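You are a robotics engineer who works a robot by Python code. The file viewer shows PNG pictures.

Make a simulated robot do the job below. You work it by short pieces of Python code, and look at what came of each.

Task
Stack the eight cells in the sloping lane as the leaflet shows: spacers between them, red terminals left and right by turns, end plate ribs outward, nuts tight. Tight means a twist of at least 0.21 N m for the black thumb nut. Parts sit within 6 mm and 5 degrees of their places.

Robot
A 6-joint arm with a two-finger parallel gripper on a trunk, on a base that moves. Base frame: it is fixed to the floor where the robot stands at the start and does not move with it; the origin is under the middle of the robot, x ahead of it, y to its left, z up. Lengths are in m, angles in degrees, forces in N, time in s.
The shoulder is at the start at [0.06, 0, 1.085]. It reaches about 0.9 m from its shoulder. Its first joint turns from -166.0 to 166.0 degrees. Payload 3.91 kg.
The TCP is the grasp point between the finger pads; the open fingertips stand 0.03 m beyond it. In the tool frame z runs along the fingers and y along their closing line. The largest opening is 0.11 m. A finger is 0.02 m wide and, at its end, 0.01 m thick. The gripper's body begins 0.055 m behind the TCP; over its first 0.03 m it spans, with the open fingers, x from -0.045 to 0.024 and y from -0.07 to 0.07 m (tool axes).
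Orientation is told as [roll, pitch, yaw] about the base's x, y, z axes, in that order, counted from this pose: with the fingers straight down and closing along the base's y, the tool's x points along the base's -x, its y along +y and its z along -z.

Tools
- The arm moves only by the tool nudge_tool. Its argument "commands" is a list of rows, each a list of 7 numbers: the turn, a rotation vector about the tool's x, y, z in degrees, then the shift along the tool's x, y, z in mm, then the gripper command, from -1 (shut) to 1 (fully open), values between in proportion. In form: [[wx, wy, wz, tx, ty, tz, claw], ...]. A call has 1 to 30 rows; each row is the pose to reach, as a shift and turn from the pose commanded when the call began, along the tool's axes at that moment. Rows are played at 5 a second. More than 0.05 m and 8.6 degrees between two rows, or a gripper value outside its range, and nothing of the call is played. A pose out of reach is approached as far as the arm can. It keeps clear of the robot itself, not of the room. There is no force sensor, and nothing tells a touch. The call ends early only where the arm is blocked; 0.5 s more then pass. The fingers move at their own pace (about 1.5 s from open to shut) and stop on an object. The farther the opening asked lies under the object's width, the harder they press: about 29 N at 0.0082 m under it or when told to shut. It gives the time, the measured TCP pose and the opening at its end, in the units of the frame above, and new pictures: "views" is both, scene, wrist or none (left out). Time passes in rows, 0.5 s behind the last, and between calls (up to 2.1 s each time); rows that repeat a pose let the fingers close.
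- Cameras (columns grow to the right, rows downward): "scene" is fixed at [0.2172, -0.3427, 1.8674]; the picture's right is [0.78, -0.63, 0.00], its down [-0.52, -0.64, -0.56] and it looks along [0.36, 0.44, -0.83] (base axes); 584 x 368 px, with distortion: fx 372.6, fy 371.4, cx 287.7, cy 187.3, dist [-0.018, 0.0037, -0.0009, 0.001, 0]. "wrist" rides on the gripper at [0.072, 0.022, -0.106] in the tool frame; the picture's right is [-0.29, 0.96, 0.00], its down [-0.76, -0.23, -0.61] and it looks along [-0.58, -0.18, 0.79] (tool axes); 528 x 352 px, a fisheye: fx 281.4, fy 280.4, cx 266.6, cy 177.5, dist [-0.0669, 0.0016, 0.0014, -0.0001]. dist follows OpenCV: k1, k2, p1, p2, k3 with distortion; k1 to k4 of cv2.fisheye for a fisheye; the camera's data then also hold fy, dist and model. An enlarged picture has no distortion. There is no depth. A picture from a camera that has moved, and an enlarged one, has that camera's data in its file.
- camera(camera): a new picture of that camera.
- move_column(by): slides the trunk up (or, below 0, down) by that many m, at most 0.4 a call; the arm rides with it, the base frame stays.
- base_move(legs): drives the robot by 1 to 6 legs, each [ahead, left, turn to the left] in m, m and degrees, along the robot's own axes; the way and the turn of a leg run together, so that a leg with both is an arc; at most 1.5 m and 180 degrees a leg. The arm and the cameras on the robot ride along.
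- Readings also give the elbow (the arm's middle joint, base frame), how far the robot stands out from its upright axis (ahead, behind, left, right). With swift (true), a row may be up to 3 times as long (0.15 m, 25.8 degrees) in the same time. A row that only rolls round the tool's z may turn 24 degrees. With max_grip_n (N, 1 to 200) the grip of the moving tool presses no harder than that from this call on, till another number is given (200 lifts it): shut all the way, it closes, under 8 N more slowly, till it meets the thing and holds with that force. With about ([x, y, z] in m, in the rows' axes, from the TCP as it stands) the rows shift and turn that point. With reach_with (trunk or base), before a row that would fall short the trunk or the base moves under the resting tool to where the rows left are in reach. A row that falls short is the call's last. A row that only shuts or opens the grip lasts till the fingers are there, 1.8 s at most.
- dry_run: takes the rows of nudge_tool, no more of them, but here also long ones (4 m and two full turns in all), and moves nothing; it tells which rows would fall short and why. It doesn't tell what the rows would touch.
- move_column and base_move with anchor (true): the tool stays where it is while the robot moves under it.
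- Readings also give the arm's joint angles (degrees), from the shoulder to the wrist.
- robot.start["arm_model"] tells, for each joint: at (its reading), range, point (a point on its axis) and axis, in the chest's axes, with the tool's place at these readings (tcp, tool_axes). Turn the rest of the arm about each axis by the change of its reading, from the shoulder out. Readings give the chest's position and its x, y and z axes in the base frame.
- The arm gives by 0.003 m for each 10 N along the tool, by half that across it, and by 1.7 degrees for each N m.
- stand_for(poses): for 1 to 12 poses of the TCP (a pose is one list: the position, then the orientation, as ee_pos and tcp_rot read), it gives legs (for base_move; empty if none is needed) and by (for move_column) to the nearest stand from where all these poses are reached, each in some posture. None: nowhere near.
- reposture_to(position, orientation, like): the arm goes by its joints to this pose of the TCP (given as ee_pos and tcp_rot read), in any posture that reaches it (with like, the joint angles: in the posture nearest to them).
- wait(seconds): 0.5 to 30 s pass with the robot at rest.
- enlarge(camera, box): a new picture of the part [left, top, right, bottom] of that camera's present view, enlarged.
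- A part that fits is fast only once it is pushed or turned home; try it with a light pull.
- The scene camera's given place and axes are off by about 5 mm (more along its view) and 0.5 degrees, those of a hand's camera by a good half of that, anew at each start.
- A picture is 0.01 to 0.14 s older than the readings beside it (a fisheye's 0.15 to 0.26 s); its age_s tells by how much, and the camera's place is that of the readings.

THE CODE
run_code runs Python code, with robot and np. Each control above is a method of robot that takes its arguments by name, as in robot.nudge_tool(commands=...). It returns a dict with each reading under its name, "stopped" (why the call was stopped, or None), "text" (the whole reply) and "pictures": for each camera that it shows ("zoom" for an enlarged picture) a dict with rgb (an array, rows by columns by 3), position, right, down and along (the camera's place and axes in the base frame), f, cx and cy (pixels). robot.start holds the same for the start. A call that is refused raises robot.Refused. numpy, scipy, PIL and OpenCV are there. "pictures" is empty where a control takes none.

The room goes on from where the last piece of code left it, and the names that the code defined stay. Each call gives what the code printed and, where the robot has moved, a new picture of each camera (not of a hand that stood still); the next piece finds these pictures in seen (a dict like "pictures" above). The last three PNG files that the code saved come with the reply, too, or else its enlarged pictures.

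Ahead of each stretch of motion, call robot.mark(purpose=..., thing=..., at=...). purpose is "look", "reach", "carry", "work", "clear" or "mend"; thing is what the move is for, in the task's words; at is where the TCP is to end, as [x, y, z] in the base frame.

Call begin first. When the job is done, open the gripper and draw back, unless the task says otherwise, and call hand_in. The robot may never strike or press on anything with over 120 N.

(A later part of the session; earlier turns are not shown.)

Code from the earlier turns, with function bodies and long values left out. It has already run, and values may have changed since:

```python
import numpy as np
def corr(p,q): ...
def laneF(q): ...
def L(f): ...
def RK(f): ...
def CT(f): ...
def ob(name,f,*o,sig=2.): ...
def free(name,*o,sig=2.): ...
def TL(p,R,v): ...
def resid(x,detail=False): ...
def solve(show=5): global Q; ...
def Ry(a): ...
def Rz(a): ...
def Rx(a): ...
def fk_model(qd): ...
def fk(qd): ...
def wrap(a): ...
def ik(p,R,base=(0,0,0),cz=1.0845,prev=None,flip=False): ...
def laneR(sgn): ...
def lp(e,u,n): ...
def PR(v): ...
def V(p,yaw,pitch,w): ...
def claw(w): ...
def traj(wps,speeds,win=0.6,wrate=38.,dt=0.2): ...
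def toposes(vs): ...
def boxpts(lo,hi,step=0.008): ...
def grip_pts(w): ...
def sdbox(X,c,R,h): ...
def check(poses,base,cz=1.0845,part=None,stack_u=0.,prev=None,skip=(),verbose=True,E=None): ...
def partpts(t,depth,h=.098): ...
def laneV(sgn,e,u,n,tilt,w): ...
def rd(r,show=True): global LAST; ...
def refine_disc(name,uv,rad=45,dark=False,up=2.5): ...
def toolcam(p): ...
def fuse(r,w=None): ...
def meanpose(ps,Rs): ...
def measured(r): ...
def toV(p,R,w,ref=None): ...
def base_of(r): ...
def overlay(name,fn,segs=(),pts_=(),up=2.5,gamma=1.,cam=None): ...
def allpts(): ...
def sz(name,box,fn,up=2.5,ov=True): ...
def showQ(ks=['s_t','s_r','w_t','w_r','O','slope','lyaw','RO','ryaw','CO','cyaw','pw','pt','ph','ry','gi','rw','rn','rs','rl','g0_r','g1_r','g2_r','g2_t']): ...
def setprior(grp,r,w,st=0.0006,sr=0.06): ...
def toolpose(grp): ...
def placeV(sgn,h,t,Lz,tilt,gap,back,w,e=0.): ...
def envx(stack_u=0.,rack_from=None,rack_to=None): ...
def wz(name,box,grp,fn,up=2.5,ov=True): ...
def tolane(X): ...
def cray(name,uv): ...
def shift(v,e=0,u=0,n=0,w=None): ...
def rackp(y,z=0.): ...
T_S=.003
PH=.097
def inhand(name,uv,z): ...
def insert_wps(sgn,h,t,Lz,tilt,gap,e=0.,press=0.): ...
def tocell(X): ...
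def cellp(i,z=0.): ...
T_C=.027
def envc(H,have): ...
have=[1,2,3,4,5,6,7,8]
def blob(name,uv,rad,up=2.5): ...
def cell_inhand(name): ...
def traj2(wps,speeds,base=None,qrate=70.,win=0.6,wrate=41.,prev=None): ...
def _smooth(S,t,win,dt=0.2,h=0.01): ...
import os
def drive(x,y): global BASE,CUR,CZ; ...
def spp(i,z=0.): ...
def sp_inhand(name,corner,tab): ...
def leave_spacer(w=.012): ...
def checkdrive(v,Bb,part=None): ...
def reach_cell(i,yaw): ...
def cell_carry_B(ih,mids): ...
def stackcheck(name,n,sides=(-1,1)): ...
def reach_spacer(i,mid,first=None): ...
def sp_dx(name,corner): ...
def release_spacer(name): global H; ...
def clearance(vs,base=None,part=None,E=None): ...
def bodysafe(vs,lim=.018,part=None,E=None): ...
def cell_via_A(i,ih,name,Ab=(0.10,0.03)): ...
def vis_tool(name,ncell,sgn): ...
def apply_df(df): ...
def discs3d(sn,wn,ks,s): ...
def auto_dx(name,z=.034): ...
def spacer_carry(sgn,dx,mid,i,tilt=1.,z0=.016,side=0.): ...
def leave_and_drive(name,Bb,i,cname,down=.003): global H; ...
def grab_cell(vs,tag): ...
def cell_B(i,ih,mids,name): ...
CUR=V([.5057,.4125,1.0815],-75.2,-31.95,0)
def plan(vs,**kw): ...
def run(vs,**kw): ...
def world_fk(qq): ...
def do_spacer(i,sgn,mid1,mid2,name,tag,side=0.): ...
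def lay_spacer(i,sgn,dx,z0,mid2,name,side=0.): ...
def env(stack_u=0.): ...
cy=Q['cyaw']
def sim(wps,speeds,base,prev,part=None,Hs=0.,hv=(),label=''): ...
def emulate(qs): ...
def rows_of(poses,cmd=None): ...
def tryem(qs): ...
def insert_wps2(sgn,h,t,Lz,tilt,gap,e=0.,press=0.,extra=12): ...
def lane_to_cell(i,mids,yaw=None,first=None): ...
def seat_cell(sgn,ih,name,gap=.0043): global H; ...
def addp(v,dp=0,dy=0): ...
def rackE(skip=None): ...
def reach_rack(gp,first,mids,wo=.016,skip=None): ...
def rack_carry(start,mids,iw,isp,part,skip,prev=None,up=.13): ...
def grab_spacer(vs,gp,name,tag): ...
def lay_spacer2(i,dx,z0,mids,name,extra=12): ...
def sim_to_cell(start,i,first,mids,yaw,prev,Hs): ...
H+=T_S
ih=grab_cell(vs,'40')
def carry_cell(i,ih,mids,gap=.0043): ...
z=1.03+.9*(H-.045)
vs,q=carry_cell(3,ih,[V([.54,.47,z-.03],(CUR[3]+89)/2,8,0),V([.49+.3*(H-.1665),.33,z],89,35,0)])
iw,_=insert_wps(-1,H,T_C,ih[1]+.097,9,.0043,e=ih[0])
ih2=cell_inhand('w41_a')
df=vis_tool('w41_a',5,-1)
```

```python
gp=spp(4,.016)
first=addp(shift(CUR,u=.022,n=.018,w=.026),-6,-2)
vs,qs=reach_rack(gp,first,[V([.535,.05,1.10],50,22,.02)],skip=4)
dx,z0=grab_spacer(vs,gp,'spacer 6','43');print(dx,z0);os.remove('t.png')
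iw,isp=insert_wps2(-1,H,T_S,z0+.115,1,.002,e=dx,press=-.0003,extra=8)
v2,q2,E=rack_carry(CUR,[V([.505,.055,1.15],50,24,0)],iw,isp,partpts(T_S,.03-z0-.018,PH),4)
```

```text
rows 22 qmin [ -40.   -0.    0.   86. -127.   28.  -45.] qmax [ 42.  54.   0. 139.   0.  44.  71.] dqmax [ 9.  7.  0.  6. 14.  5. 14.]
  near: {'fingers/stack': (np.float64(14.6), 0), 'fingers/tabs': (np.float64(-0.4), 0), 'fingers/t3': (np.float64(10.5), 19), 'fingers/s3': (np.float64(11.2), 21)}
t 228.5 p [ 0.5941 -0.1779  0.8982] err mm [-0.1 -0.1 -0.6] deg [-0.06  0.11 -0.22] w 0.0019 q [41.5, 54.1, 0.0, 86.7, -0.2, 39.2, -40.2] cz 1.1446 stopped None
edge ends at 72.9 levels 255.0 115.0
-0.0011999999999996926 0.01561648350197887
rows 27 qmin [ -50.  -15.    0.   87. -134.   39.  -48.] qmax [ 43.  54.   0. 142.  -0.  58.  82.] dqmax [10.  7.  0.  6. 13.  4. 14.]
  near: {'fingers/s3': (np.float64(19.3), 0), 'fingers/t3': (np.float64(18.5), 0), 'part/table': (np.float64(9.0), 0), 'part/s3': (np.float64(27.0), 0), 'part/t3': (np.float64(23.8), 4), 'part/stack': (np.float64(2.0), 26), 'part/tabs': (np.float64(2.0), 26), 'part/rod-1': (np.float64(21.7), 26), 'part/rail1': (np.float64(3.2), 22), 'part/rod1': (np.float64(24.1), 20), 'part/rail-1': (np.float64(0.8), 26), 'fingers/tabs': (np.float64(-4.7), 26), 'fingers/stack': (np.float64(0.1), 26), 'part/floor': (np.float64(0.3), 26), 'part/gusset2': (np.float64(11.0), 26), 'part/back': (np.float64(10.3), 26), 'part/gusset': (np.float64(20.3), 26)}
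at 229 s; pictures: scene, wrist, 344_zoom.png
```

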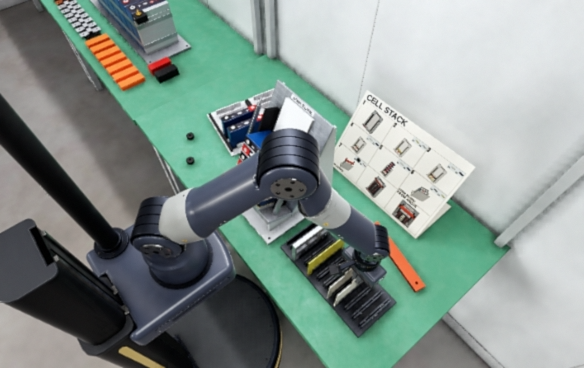

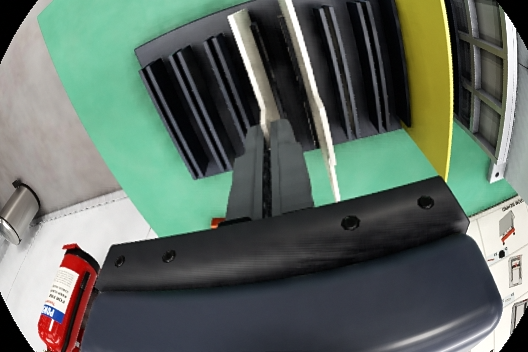

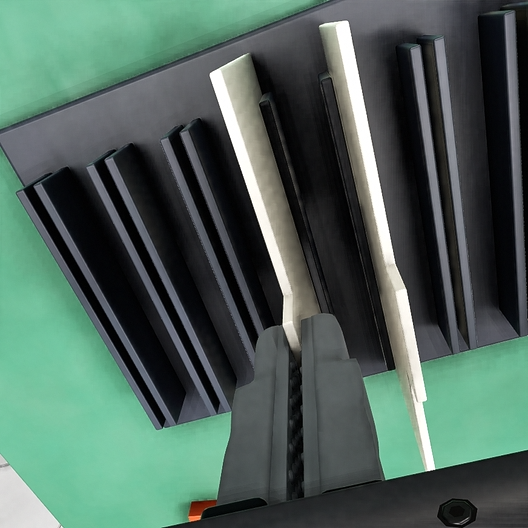

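```python
lay_spacer2(4,dx,z0,[V([.505,.055,1.15],50,24,0)],'spacer 6',extra=8)
wz('w44_a',[130,0,400,230],'g44','w.png',up=1.5,ov=False)
o=shift(CUR,u=-.002,w=.012);o2=addp(shift(o,n=.027,u=.001),-4)
vrel=[o]+traj([o,o2],[.07],win=0.4)
qs=plan(vrel,E=envc(H,have))
vs,q,gp=sim_to_cell(o2,2,addp(shift(o2,u=.022,n=.014,w=.016),-8,-2),[V([.53,.42,1.09],50,20,.03)],cy,qs[-1],H+T_S)
print(q.round(0));print(emulate(q))
```

```text
rows 27 qmin [ -50.  -15.    0.   87. -134.   39.  -48.] qmax [ 43.  54.   0. 142.  -0.  58.  82.] dqmax [10.  7.  0.  6. 13.  4. 14.]
  near: {'fingers/s3': (np.float64(19.3), 0), 'fingers/t3': (np.float64(18.5), 0), 'part/table': (np.float64(9.0), 0), 'part/s3': (np.float64(27.0), 0), 'part/t3': (np.float64(23.8), 4), 'part/stack': (np.float64(2.0), 26), 'part/tabs': (np.float64(2.0), 26), 'part/rod-1': (np.float64(21.7), 26), 'part/rail1': (np.float64(3.2), 22), 'part/rod1': (np.float64(24.1), 20), 'part/rail-1': (np.float64(0.8), 26), 'fingers/tabs': (np.float64(-4.7), 26), 'fingers/stack': (np.float64(0.1), 26), 'part/floor': (np.float64(0.3), 26), 'part/gusset2': (np.float64(11.0), 26), 'part/back': (np.float64(10.3), 26), 'part/gusset': (np.float64(20.3), 26)}
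t 234.2 p [0.5688 0.2527 1.0496] err mm [-0.4  1.7 -0.5] deg [ 0.25 -0.22 -0.42] w 0.0019 q [-41.7, 31.0, 0.0, 139.7, -133.6, 58.4, 82.9] cz 1.1461 stopped None
lane err [ 1.7 -0.6  0.2]
rows 5 qmin [ -45.   23.    0.  140. -135.   51.   76.] qmax [ -41.   31.    0.  142. -127.   58.   83.] dqmax [2. 4. 0. 1. 4. 3. 3.]
  near: {'fingers/stack': (np.float64(0.0), 0), 'fingers/tabs': (np.float64(-12.7), 0)}
rows 24 qmin [ -55.   10.    0.   39. -126.   37.   16.] qmax [-42.  78.   0. 142.   0.  66.  76.] dqmax [ 3.  6.  0.  7. 14.  7. 13.]
  near: {'fingers/stack': (np.float64(27.6), 0), 'fingers/tabs': (np.float64(13.1), 0), 'fingers/c1': (np.float64(10.6), 23), 'fingers/c2': (np.float64(6.5), 20)}
[[ -45.   22.    0.  142. -126.   50.   76.]
 [ -44.   18.    0.  141. -121.   45.   69.]
 [ -44.   12.    0.  139. -110.   39.   56.]
 [ -45.   10.    0.  136.  -96.   37.   45.]
 [ -49.   11.    0.  132.  -82.   39.   36.]
 [ -51.   13.    0.  126.  -68.   42.   28.]
 [ -53.   16.    0.  119.  -55.   47.   22.]
 [ -54.   19.    0.  112.  -44.   52.   18.]
 [ -55.   22.    0.  105.  -34.   56.   16.]
 [ -55.   25.    0.   98.  -27.   60.   16.]
 [ -53.   30.    0.   92.  -21.   62.   18.]
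 [ -51.   35.    0.   86.  -18.   63.   21.]
 [ -49.   40.    0.   80.  -14.   64.   25.]
 [ -47.   45.    0.   74.  -11.   65.   29.]
 [ -46.   50.    0.   68.   -8.   66.   34.]
 [ -44.   55.    0.   62.   -5.   66.   38.]
 [ -43.   59.    0.   56.   -2.   66.   44.]
 [ -42.   64.    0.   50.   -0.   66.   48.]
 [ -42.   69.    0.   45.   -0.   66.   51.]
 [ -42.   73.    0.   41.    0.   66.   52.]
 [ -42.   75.    0.   39.    0.   65.   52.]
 [ -42.   77.    0.   39.    0.   64.   52.]
 [ -42.   78.    0.   39.    0.   64.   52.]
 [ -42.   78.    0.   39.    0.   64.   52.]]
every row is in reach
at 234 s; pictures: scene, wrist, w.png
```

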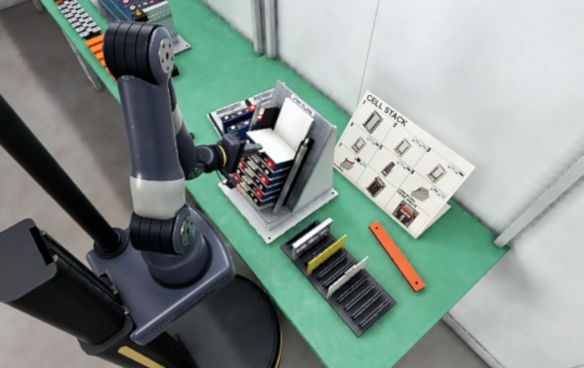

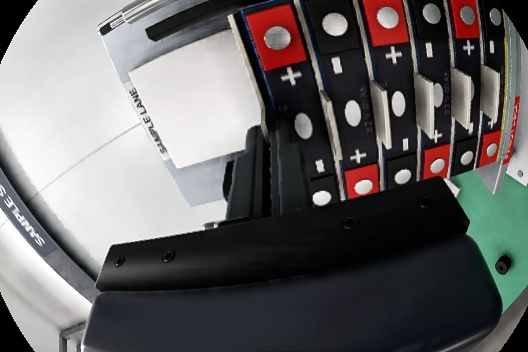

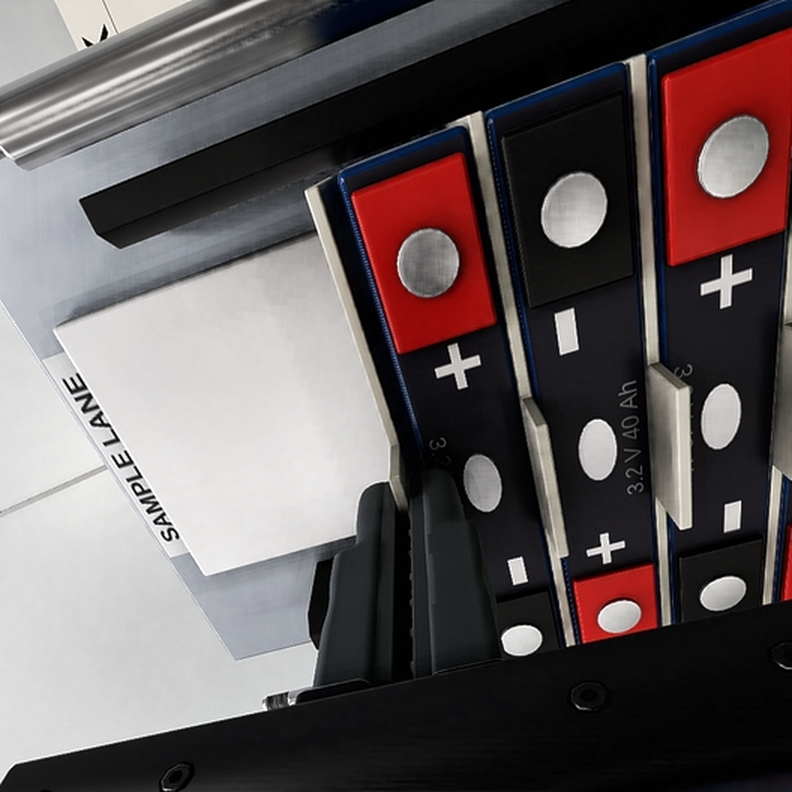

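```python
robot.mark(purpose='clear',thing='spacer 6',at=[float(v) for v in o2[:3]])
run(vrel,free=False);H+=T_S
vs,gp=lane_to_cell(2,[V([.53,.42,1.09],50,20,.03)],yaw=cy,first=addp(shift(CUR,u=.022,n=.014,w=.016),-8,-2))
robot.mark(purpose='reach',thing='cell 7',at=[float(v) for v in gp])
ih=grab_cell(vs,'45')
sz('s45',[205,100,305,200],'s.png',up=1.8,ov=False)
z=1.03+.9*(H-.045)
vs,q=carry_cell(2,ih,[V([.54,.47,z-.04],(CUR[3]+89)/2,12,0),V([.50+.3*(H-.1665),.33,z-.005],85,37,0)])
print(q.round(0))
```

```text
t 235.7 p [0.5437 0.2538 1.0605] err mm [-0.5  2.4  0.2] deg [-0.09 -0.06  0.01] w 0.0119 q [-45.7, 22.9, 0.0, 141.9, -125.4, 51.1, 75.8] cz 1.1461 stopped None
rows 24 qmin [ -55.   10.    0.   39. -126.   37.   16.] qmax [-42.  78.   0. 142.   0.  66.  76.] dqmax [ 3.  6.  0.  7. 14.  7. 13.]
  near: {'fingers/stack': (np.float64(27.6), 0), 'fingers/tabs': (np.float64(13.1), 0), 'fingers/c1': (np.float64(10.6), 23), 'fingers/c2': (np.float64(6.5), 20)}
t 242.0 p [0.7191 0.5599 0.8716] err mm [ 2.   1.  -1.3] deg [ 0.13  0.08 -0.09] w 0.0264 q [-41.8, 77.7, 0.0, 38.4, 0.2, 63.8, 52.0] cz 1.1454 stopped None
in hand: dx 1.0  top z 7.1  dy -0.1 res [ 0. -0. -0.  0.] areas 12298 5770 [546.8 530.4] [689.7 925. ]
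rows 25 qmin [ -56.   -3.    0.   39. -114.   35.   -2.] qmax [-39.  77.   0. 137.   0.  72.  53.] dqmax [ 4.  6.  0.  7. 14.  6. 12.]
  near: {'part/table': (np.float64(8.3), 0), 'part/c1': (np.float64(24.2), 4), 'part/tabs': (np.float64(16.1), 24), 'part/rod1': (np.float64(22.9), 24), 'part/rod-1': (np.float64(22.9), 23), 'part/rail1': (np.float64(8.2), 24), 'part/rail-1': (np.float64(8.2), 24), 'part/stack': (np.float64(16.1), 24)}
[[ -42.   77.    0.   39.    0.   64.   52.]
 [ -42.   76.    0.   40.    0.   64.   52.]
 [ -42.   73.    0.   41.    0.   66.   52.]
 [ -42.   69.    0.   42.   -0.   68.   52.]
 [ -42.   65.    0.   44.   -0.   71.   52.]
 [ -43.   60.    0.   49.   -1.   72.   48.]
 [ -44.   55.    0.   55.   -2.   72.   42.]
 [ -46.   49.    0.   62.   -4.   72.   37.]
 [ -48.   44.    0.   68.   -6.   72.   31.]
 [ -50.   39.    0.   73.   -9.   72.   26.]
 [ -52.   33.    0.   78.  -11.   72.   21.]
 [ -54.   29.    0.   83.  -14.   72.   17.]
 [ -55.   25.    0.   88.  -19.   70.   12.]
 [ -56.   21.    0.   94.  -23.   67.    9.]
 [ -56.   16.    0.  100.  -28.   64.    5.]
 [ -56.   11.    0.  106.  -33.   60.    2.]
 [ -56.    6.    0.  112.  -38.   55.   -1.]
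 [ -55.    1.    0.  119.  -45.   50.   -2.]
 [ -53.   -2.    0.  125.  -56.   44.    4.]
 [ -49.   -3.    0.  131.  -70.   40.   14.]
 [ -46.   -3.    0.  134.  -84.   37.   24.]
 [ -43.    1.    0.  136.  -97.   35.   36.]
 [ -40.    6.    0.  137. -108.   35.   47.]
 [ -39.   10.    0.  137. -113.   36.   53.]
 [ -39.   10.    0.  137. -114.   36.   53.]]
at 242 s; pictures: scene, wrist, s.png
```

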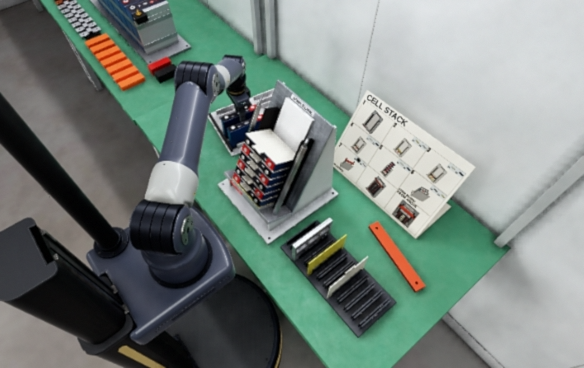

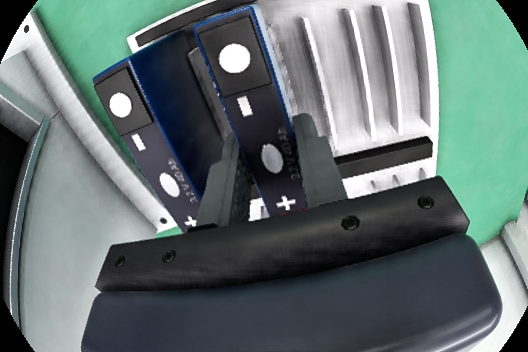

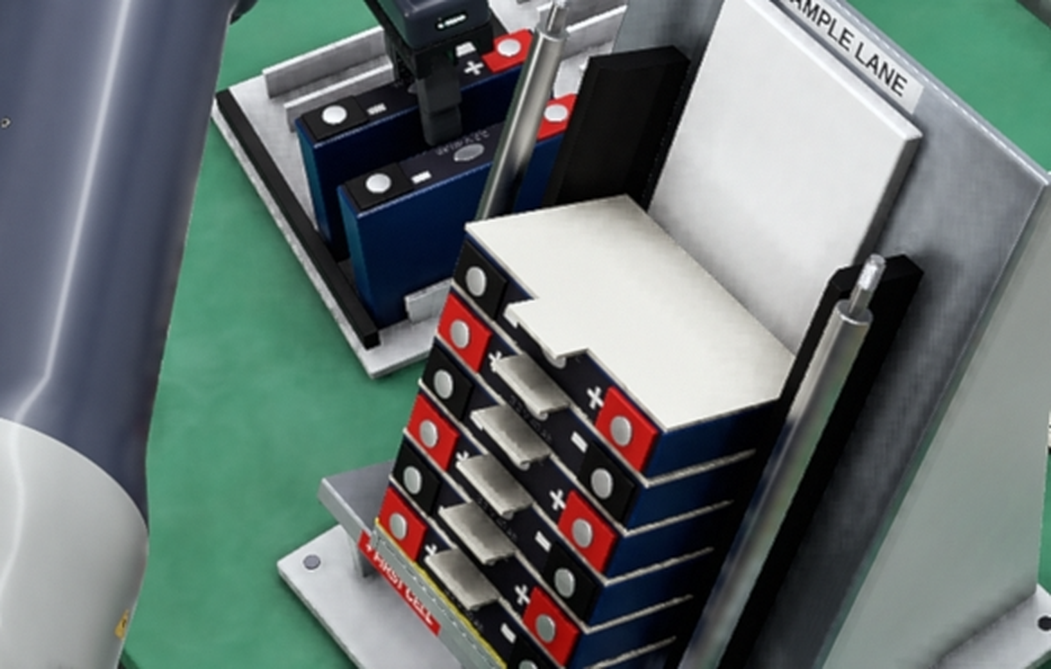

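```python
have.remove(2)
iw,_=insert_wps(-1,H,T_C,ih[1]+.097,9,.0043,e=ih[0])
robot.mark(purpose='carry',thing='cell 7',at=[float(v) for v in iw[3][:3]])
r=run(vs,sag=.001)
wz('w46_a',[130,0,400,230],'g46','w.png',up=1.8,ov=False)
ih2=cell_inhand('w46_a');df=vis_tool('w46_a',6,-1)
```

```text
t 247.6 p [0.5638 0.2544 1.0989] err mm [-1.2  1.1 -0.4] deg [-0.2   0.66 -0.02] w 0.0264 q [-39.6, 9.9, 0.0, 136.4, -111.7, 35.5, 51.4] cz 1.1458 stopped None
in hand: dx 1.0  top z 7.3  dy -0.2 res [ 0. -0. -0.  0.] areas 12433 5722 [545.8 530.5] [688.8 924.7]
   5 -0.054 [ 3.1 -2.5] 0.96 True
   5 0 [ 2.6 -3. ] 0.95 True
   5 0.054 [ 1.6 -2.2] 0.96 True
   6 -0.054 [3.6 1.1] 0.93 True
   6 0 [ 3.  -0.8] 0.95 True
   6 0.054 [ 2.2 -0.5] 0.96 True
true [  2.1 242.1 156.1] cmd [  1.5 242.4 155.5] diff [ 0.6 -0.3  0.6] res [-0.   1.7  0.5  1.1 -0.3 -2.  -0.  -0.6 -0.   0.3  0.3]
at 248 s; pictures: scene, wrist, w.png
```

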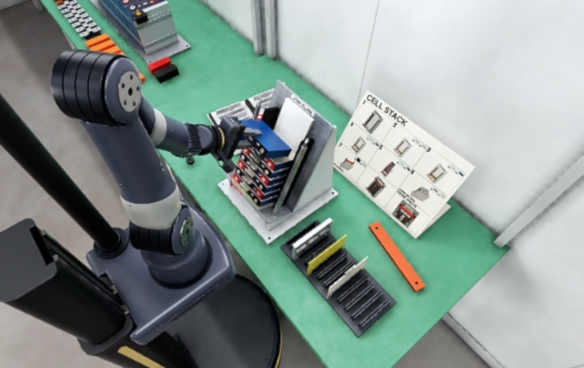

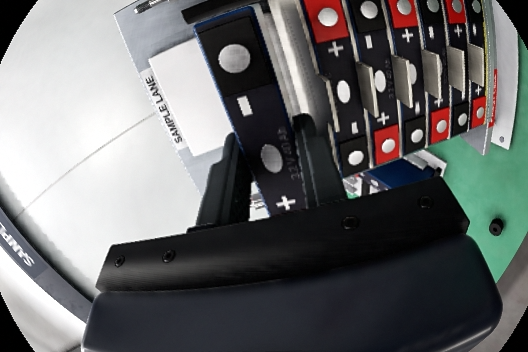

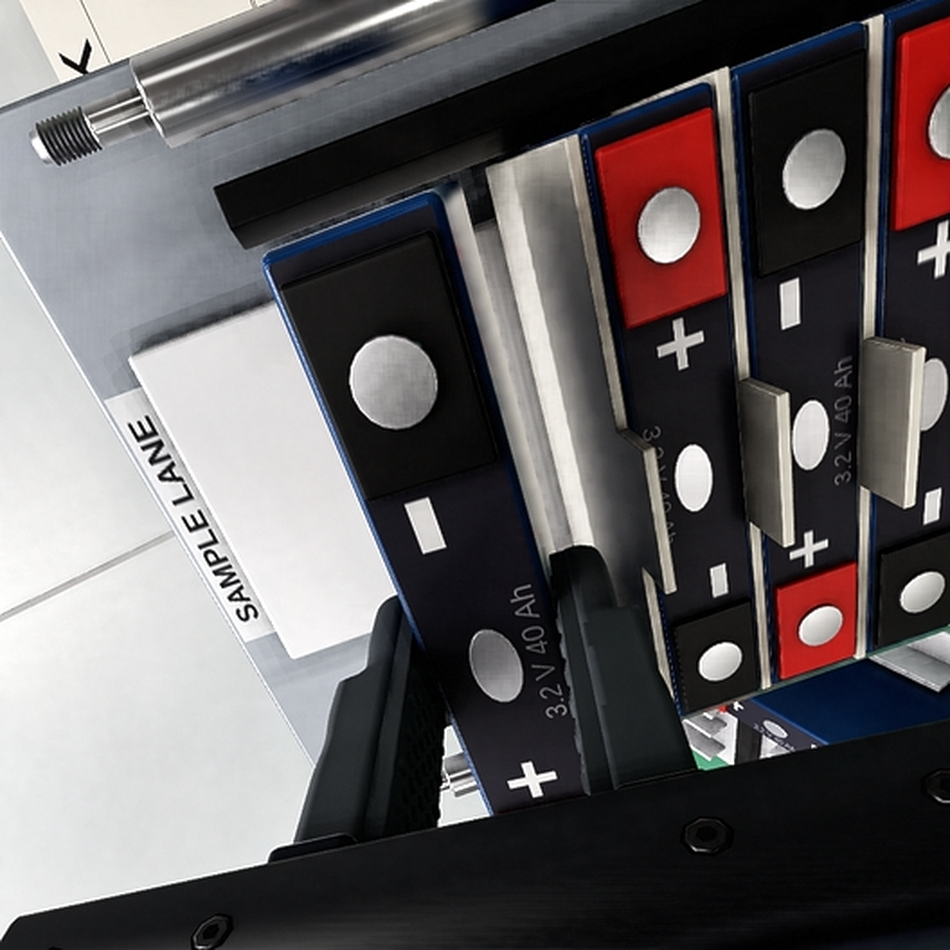

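```python
wz('w46_pinR',[122,0,192,40],'g46','pin.png',up=2.5,ov=False)
apply_df(df-np.array([0,.5,0]));seat_cell(-1,(ih+ih2)/2,'cell 7')
wz('w47_a',[130,0,400,230],'g47','w.png',up=1.8,ov=False);wz('w47_pinR',[90,0,170,50],'g47','t.png',up=2.5,ov=False);os.remove('t.png');sz('s47',[205,100,305,200],'s.png',ov=False);stackcheck('s47',7,sides=(-1,));print(H)
```

```text
t 249.2 p [0.6045 0.2524 1.0671] err mm [-1.2 -0.3 -0.7] deg [-0.08 -0.03 -0.14] w 0.0264 q [-32.9, 21.6, 0.0, 132.6, -129.6, 37.4, 66.4] cz 1.1458 stopped None
lane err [-0.4 -1.1  0.8]
t 252.4 p [0.5737 0.2528 1.0808] err mm [ 0.7 -0.4 -2.1] deg [-0.12 -0.01 -0.17] w 0.0316 q [-37.9, 15.6, 0.0, 136.3, -121.0, 37.9, 61.1] cz 1.1458 stopped None
0 -1 index 32 is out of bounds for axis 0 with size 27
cell 2 side -1 u 60.8 n 103.6 area 811
cell 3 side -1 u 89.3 n 102.4 area 851
cell 4 side -1 u 119.8 n 103.2 area 850
cell 5 side -1 u 149.2 n 102.8 area 926
cell 6 side -1 u 179.5 n 103.3 area 949
cell 7 side -1 u 209.2 n 103.1 area 1014
0.2235
at 252 s; pictures: scene, wrist, pin.png, w.png, s.png
```

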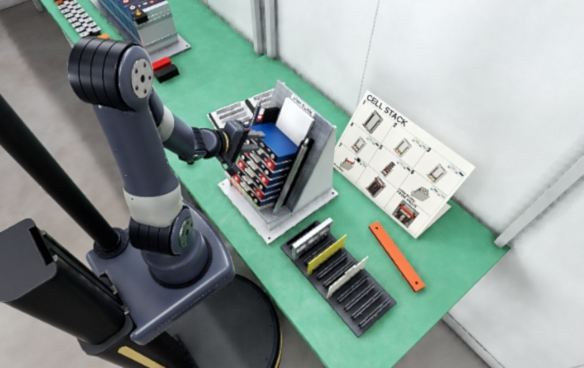

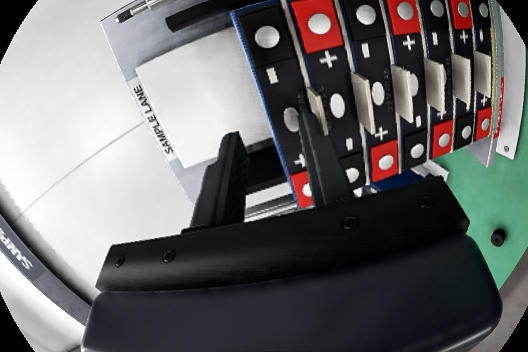

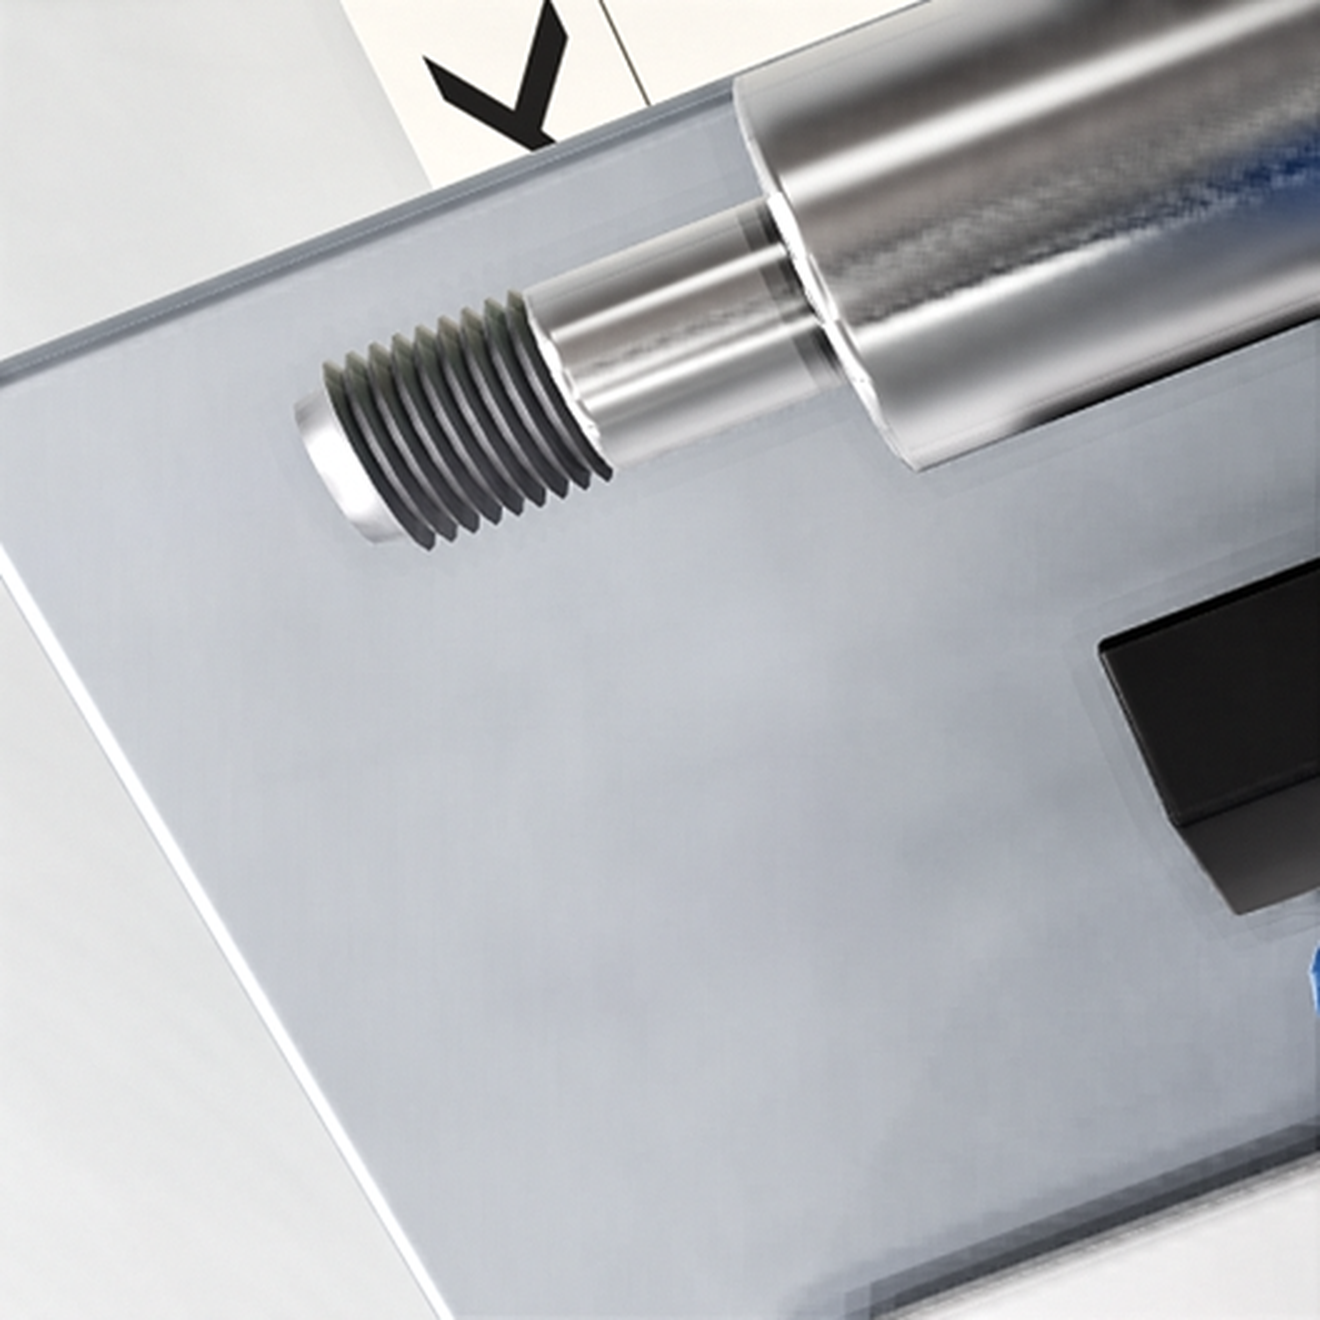

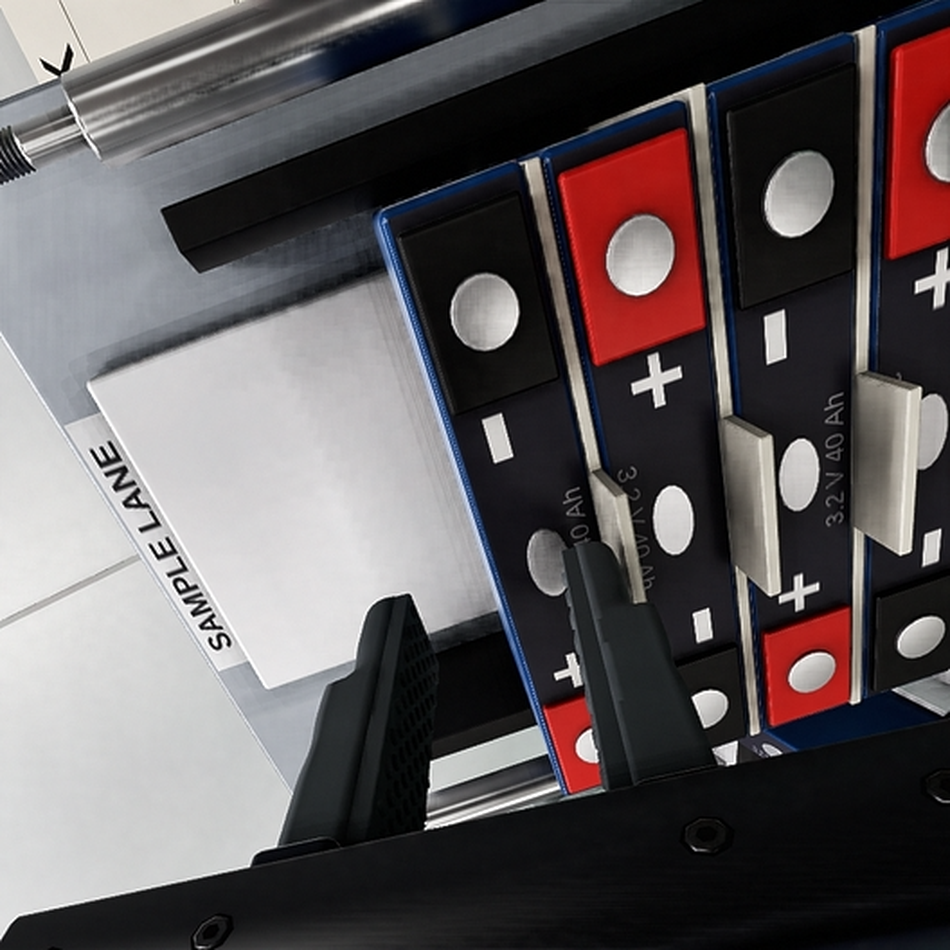

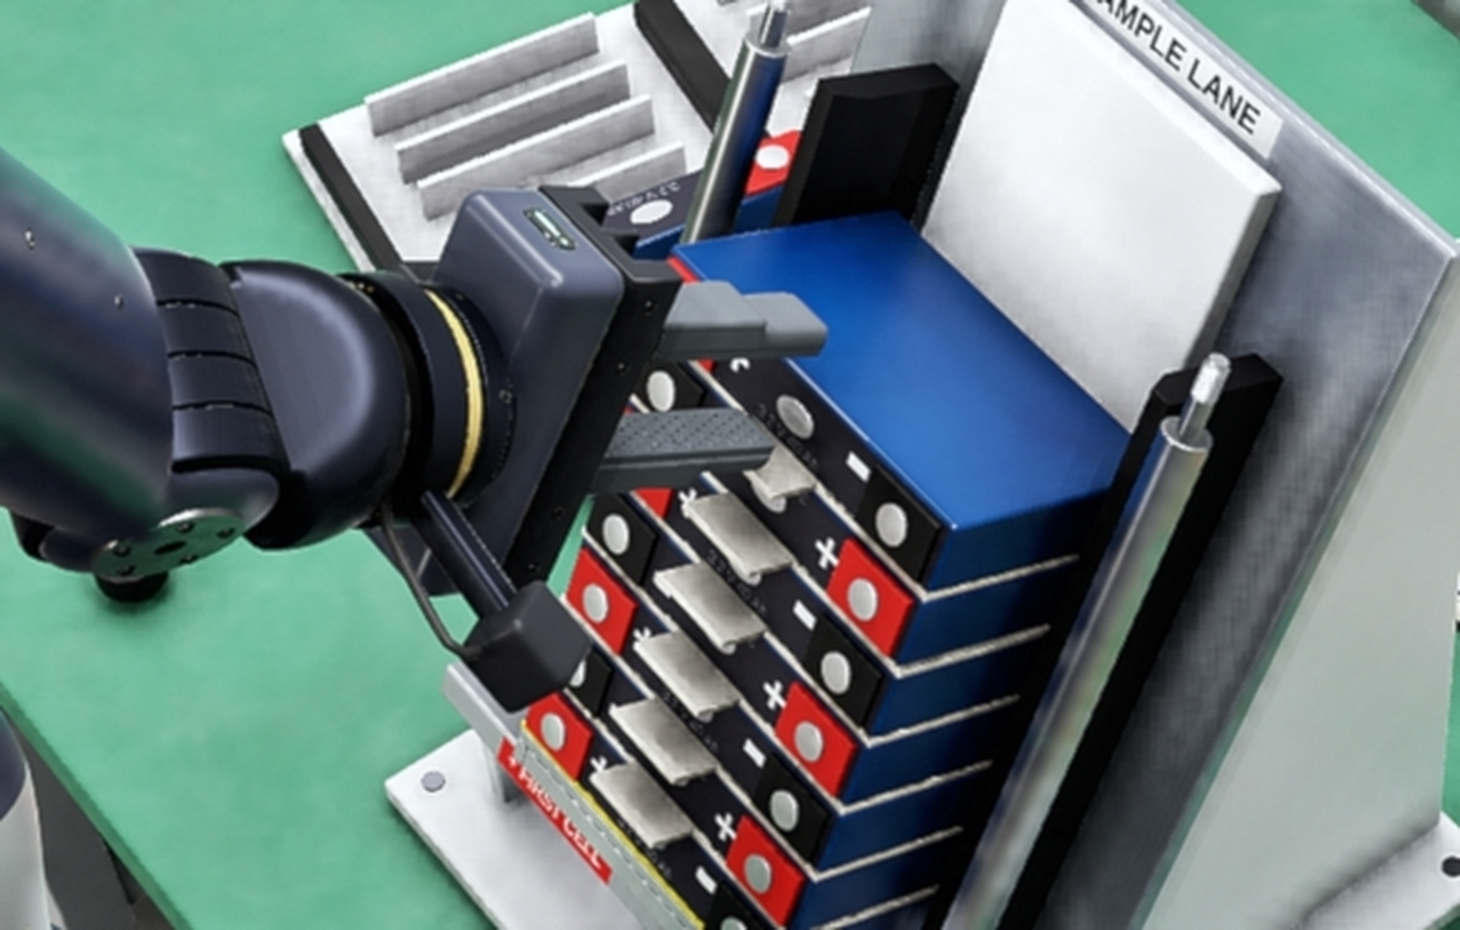

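```python
gp=spp(3,.016)
first=addp(shift(CUR,u=.018,n=.02,w=.026),-5,-2)
vs,qs=reach_rack(gp,first,[V([.54,.055,1.11],50,22,.02)],skip=3)
dx,z0=grab_spacer(vs,gp,'spacer 7','48');print(dx,z0);os.remove('t.png')
iw,isp=insert_wps2(-1,H,T_S,z0+.115,1,.002,e=dx,press=-.0003,extra=6)
v2,q2,E=rack_carry(CUR,[V([.515,.06,1.165],50,26,0)],iw,isp,partpts(T_S,.03-z0-.018,PH),3)
```

```text
rows 22 qmin [ -38.   -2.    0.   90. -120.   30.  -43.] qmax [ 39.  53.   0. 136.   0.  42.  60.] dqmax [ 9.  6.  0.  5. 14.  3. 14.]
  near: {'fingers/stack': (np.float64(13.6), 0), 'fingers/tabs': (np.float64(-1.4), 0)}
t 258.1 p [ 0.5938 -0.1487  0.8978] err mm [-0.8 -0.9 -1.1] deg [-0.04  0.05 -0.05] w 0.0022 q [38.7, 52.6, 0.0, 90.6, -0.1, 36.7, -37.7] cz 1.1442 stopped None
edge ends at 73.7 levels 255.0 137.0
-0.00039999999999966977 0.015345431451480781
rows 26 qmin [ -47.  -15.    0.   91. -132.   37.  -44.] qmax [ 40.  52.   0. 140.  -0.  51.  74.] dqmax [10.  7.  0.  5. 13.  4. 14.]
  near: {'part/table': (np.float64(9.4), 0), 'part/rod-1': (np.float64(22.5), 22), 'part/stack': (np.float64(2.0), 25), 'part/tabs': (np.float64(2.0), 25), 'part/rail1': (np.float64(2.4), 25), 'part/rod1': (np.float64(23.3), 25), 'part/rail-1': (np.float64(1.6), 22), 'fingers/tabs': (np.float64(-4.7), 25), 'fingers/stack': (np.float64(-0.2), 25), 'part/floor': (np.float64(0.3), 25), 'part/back': (np.float64(10.3), 25), 'part/gusset2': (np.float64(20.4), 25), 'part/gusset': (np.float64(20.3), 25)}
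at 258 s; pictures: scene, wrist, 372_zoom.png
```

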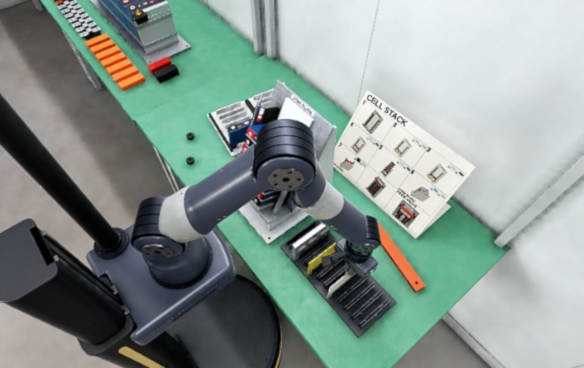

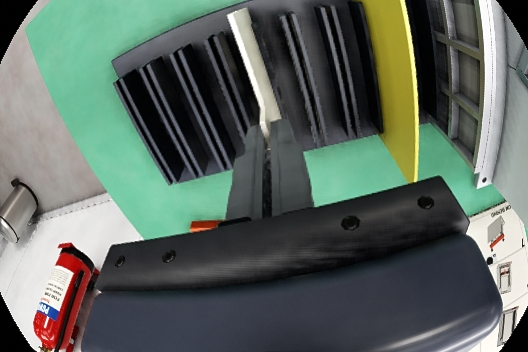

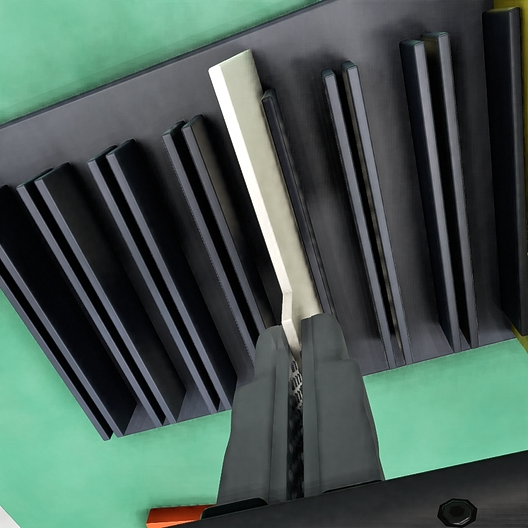

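```python
lay_spacer2(3,dx,z0,[V([.515,.06,1.165],50,26,0)],'spacer 7',extra=6)
wz('w49_a',[130,0,400,230],'g49','w.png',up=1.5,ov=False)
o=shift(CUR,u=-.002,w=.012);o2=addp(shift(o,n=.027,u=.001),-3)
vrel=[o]+traj([o,o2],[.07],win=0.4)
qs=plan(vrel,E=envc(H,have))
vs,q,gp=sim_to_cell(o2,1,addp(shift(o2,u=.018,n=.016,w=.016),-8,1),[V([.53,.42,1.10],118,18,.03)],cy+180,qs[-1],H+T_S)
print(q.round(0));print(emulate(q))
```

```text
rows 26 qmin [ -47.  -15.    0.   91. -132.   37.  -44.] qmax [ 40.  52.   0. 140.  -0.  51.  74.] dqmax [10.  7.  0.  5. 13.  4. 14.]
  near: {'part/table': (np.float64(9.4), 0), 'part/rod-1': (np.float64(22.5), 22), 'part/stack': (np.float64(2.0), 25), 'part/tabs': (np.float64(2.0), 25), 'part/rail1': (np.float64(2.4), 25), 'part/rod1': (np.float64(23.3), 25), 'part/rail-1': (np.float64(1.6), 22), 'fingers/tabs': (np.float64(-4.7), 25), 'fingers/stack': (np.float64(-0.2), 25), 'part/floor': (np.float64(0.3), 25), 'part/back': (np.float64(10.3), 25), 'part/gusset2': (np.float64(20.4), 25), 'part/gusset': (np.float64(20.3), 25)}
t 264.0 p [0.5816 0.2511 1.077 ] err mm [-0.2 -0.5 -0.3] deg [ 0.03  0.27 -0.18] w 0.0022 q [-38.7, 22.8, 0.0, 138.0, -131.7, 50.6, 74.3] cz 1.1459 stopped None
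lane err [-0.5 -0.4  0. ]
rows 5 qmin [ -43.   16.    0.  138. -132.   46.   67.] qmax [ -39.   24.    0.  140. -123.   52.   75.] dqmax [2. 3. 0. 1. 4. 2. 4.]
  near: {'fingers/stack': (np.float64(-0.2), 0), 'fingers/tabs': (np.float64(-12.8), 1)}
rows 24 qmin [ -47.    4.    0.   54. -122.   24. -131.] qmax [-39.  71.   0. 140.   3.  59.  67.] dqmax [ 2.  6.  0.  8. 13.  7. 14.]
  near: {'fingers/stack': (np.float64(27.5), 0), 'fingers/tabs': (np.float64(12.7), 0), 'body/rod1': (np.float64(14.5), 14), 'body/back': (np.float64(24.2), 16), 'fingers/c1': (np.float64(6.5), 20)}
[[ -43.   16.    0.  140. -122.   46.   67.]
 [ -42.   12.    0.  139. -118.   41.   60.]
 [ -41.    7.    0.  138. -108.   35.   48.]
 [ -41.    4.    0.  135.  -96.   30.   34.]
 [ -42.    4.    0.  132.  -84.   26.   20.]
 [ -43.    4.    0.  130.  -71.   24.    6.]
 [ -44.    5.    0.  127.  -58.   24.   -8.]
 [ -44.    7.    0.  124.  -46.   25.  -22.]
 [ -45.    9.    0.  120.  -33.   27.  -36.]
 [ -46.   12.    0.  114.  -21.   31.  -49.]
 [ -47.   16.    0.  108.  -12.   37.  -61.]
 [ -46.   21.    0.  103.   -6.   40.  -73.]
 [ -44.   27.    0.   98.   -1.   41.  -85.]
 [ -42.   33.    0.   92.    2.   44.  -97.]
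 [ -41.   40.    0.   86.    3.   47. -106.]
 [ -40.   46.    0.   79.    3.   51. -114.]
 [ -39.   52.    0.   71.    2.   55. -122.]
 [ -39.   58.    0.   64.    0.   58. -127.]
 [ -39.   63.    0.   58.    0.   59. -130.]
 [ -39.   66.    0.   55.    0.   58. -131.]
 [ -39.   68.    0.   55.    0.   57. -131.]
 [ -39.   70.    0.   54.    0.   56. -131.]
 [ -39.   71.    0.   54.    0.   55. -131.]
 [ -39.   71.    0.   54.    0.   55. -131.]]
every row is in reach
at 264 s; pictures: scene, wrist, w.png
```

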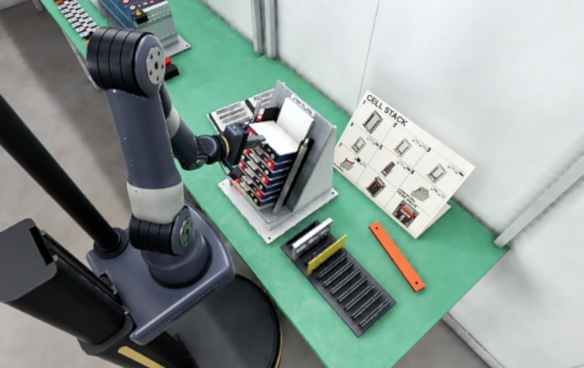

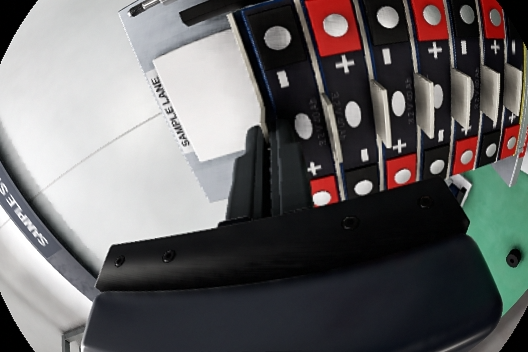

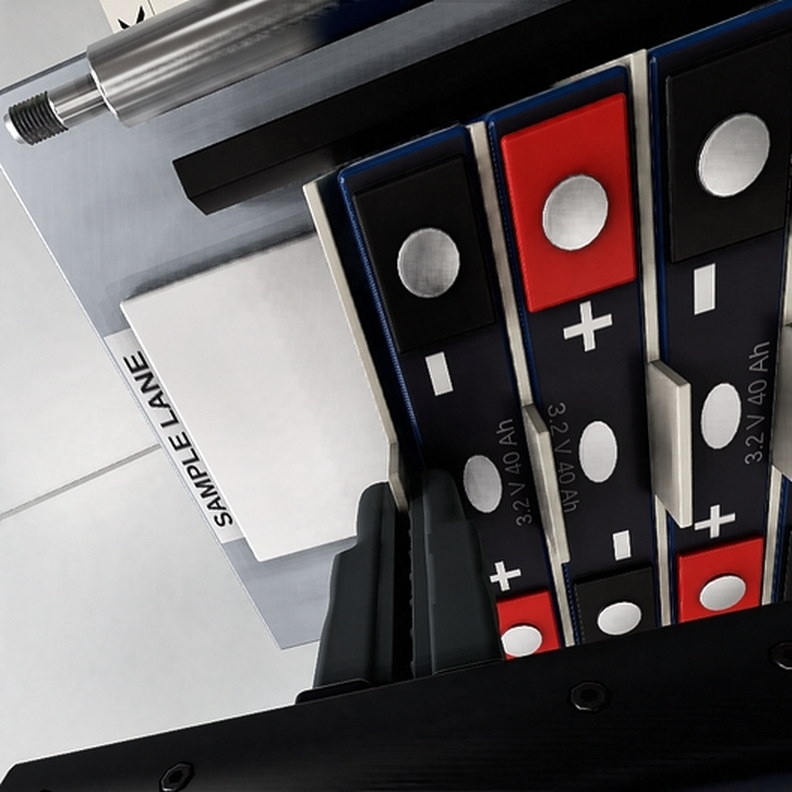

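```python
wz('w49_pinR',[105,0,185,45],'g49','t.png',up=2.5,ov=False);os.remove('t.png')
first8=addp(shift(o2,u=.018,n=.016,w=.016),-8,1)
for m in ([V([.54,.47,1.10],125,16,.03)],[V([.55,.49,1.09],130,14,.03)],[V([.53,.42,1.10],115,20,.03),V([.63,.51,1.02],152,5,.04)]):
    vs,q,gp=sim_to_cell(o2,1,first8,m,cy+180,qs[-1],H+T_S)
```

```text
rows 24 qmin [ -50.    4.    0.   54. -122.   23. -131.] qmax [-39.  71.   0. 140.   2.  59.  67.] dqmax [ 3.  6.  0.  7. 12.  7. 14.]
  near: {'fingers/stack': (np.float64(27.5), 0), 'fingers/tabs': (np.float64(12.7), 0), 'fingers/c1': (np.float64(6.5), 20)}
rows 24 qmin [ -49.    4.    0.   54. -122.   22. -131.] qmax [-39.  71.   0. 140.   2.  59.  67.] dqmax [ 2.  6.  0.  8. 12.  7. 14.]
  near: {'fingers/stack': (np.float64(27.5), 0), 'fingers/tabs': (np.float64(12.7), 0), 'fingers/c1': (np.float64(6.5), 20)}
rows 24 qmin [ -48.    4.    0.   54. -122.   25. -131.] qmax [-39.  71.   0. 140.   2.  59.  67.] dqmax [ 1.  6.  0.  8. 13.  7. 14.]
  near: {'fingers/stack': (np.float64(27.5), 0), 'fingers/tabs': (np.float64(12.7), 0), 'fingers/c1': (np.float64(6.5), 20)}
at 264 s; pictures: 380_zoom.png
```

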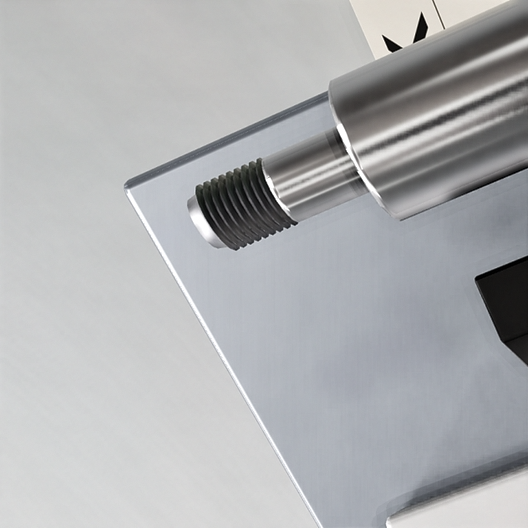

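```python
robot.mark(purpose='clear',thing='spacer 7',at=[float(v) for v in o2[:3]])
run(vrel,free=False);H+=T_S
vs,gp=lane_to_cell(1,[V([.545,.48,1.095],128,15,.03)],yaw=cy+180,first=first8)
robot.mark(purpose='reach',thing='cell 8',at=[float(v) for v in gp])
ih=grab_cell(vs,'50')
sz('s50',[205,100,305,200],'s.png',up=1.8,ov=False)
z=1.03+.9*(H-.045)
vs,q=carry_cell(1,ih,[V([.56,.49,z-.07],(CUR[3]+89)/2,8,0),V([.50+.3*(H-.1665),.335,z-.012],92,37,0)])
print(q.round(0))
```

```text
t 265.5 p [0.5568 0.2513 1.0865] err mm [ 0.  -0.7 -1. ] deg [ 0.15 -0.24 -0.13] w 0.0118 q [-42.6, 16.4, 0.0, 140.3, -123.6, 46.7, 68.3] cz 1.1459 stopped None
rows 24 qmin [ -49.    4.    0.   54. -122.   22. -131.] qmax [-39.  71.   0. 140.   2.  59.  67.] dqmax [ 3.  6.  0.  8. 12.  7. 14.]
  near: {'fingers/stack': (np.float64(27.5), 0), 'fingers/tabs': (np.float64(12.7), 0), 'fingers/c1': (np.float64(6.5), 20)}
t 271.6 p [0.7083 0.5012 0.8715] err mm [ 1.4 -0.7 -1.4] deg [-0.08 -0.01 -0.3 ] w 0.0269 q [-38.4, 70.6, 0.0, 54.3, -0.1, 55.0, -131.0] cz 1.1454 stopped None
in hand: dx -0.9  top z 6.7  dy -0.2 res [ 0.6 -0.2 -0.8  0.3] areas 11948 5485 [551.5 550.7] [693.6 937.5]
rows 23 qmin [ -51.   -6.    0.   55. -105.   32. -131.] qmax [-37.  70.   0. 134.   1.  64.  40.] dqmax [ 4.  6.  0.  7. 14.  5. 13.]
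  near: {'part/table': (np.float64(8.7), 0), 'part/stack': (np.float64(16.1), 13), 'part/tabs': (np.float64(16.1), 22), 'part/rod1': (np.float64(22.9), 22), 'part/rod-1': (np.float64(22.9), 21), 'part/rail1': (np.float64(8.5), 22), 'part/rail-1': (np.float64(8.5), 22)}
[[ -38.   70.    0.   55.   -0.   55. -131.]
 [ -38.   69.    0.   55.   -0.   56. -131.]
 [ -38.   66.    0.   56.   -0.   58. -131.]
 [ -39.   63.    0.   57.    0.   60. -131.]
 [ -39.   58.    0.   58.    0.   63. -130.]
 [ -39.   53.    0.   62.    1.   64. -125.]
 [ -41.   47.    0.   68.    1.   62. -117.]
 [ -43.   42.    0.   74.    1.   61. -107.]
 [ -45.   36.    0.   78.    1.   60.  -96.]
 [ -47.   31.    0.   82.   -1.   59.  -86.]
 [ -48.   25.    0.   88.   -3.   57.  -76.]
 [ -48.   19.    0.   95.   -6.   52.  -68.]
 [ -48.   13.    0.  101.  -12.   47.  -58.]
 [ -49.    8.    0.  107.  -19.   45.  -47.]
 [ -50.    3.    0.  111.  -28.   45.  -34.]
 [ -51.   -2.    0.  116.  -37.   46.  -21.]
 [ -50.   -5.    0.  121.  -48.   43.  -11.]
 [ -47.   -6.    0.  127.  -61.   39.   -0.]
 [ -43.   -6.    0.  131.  -75.   35.   11.]
 [ -40.   -3.    0.  133.  -88.   33.   23.]
 [ -38.    2.    0.  134.  -99.   32.   34.]
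 [ -37.    5.    0.  134. -104.   32.   39.]
 [ -37.    5.    0.  134. -105.   32.   40.]]
at 272 s; pictures: scene, wrist, s.png
```

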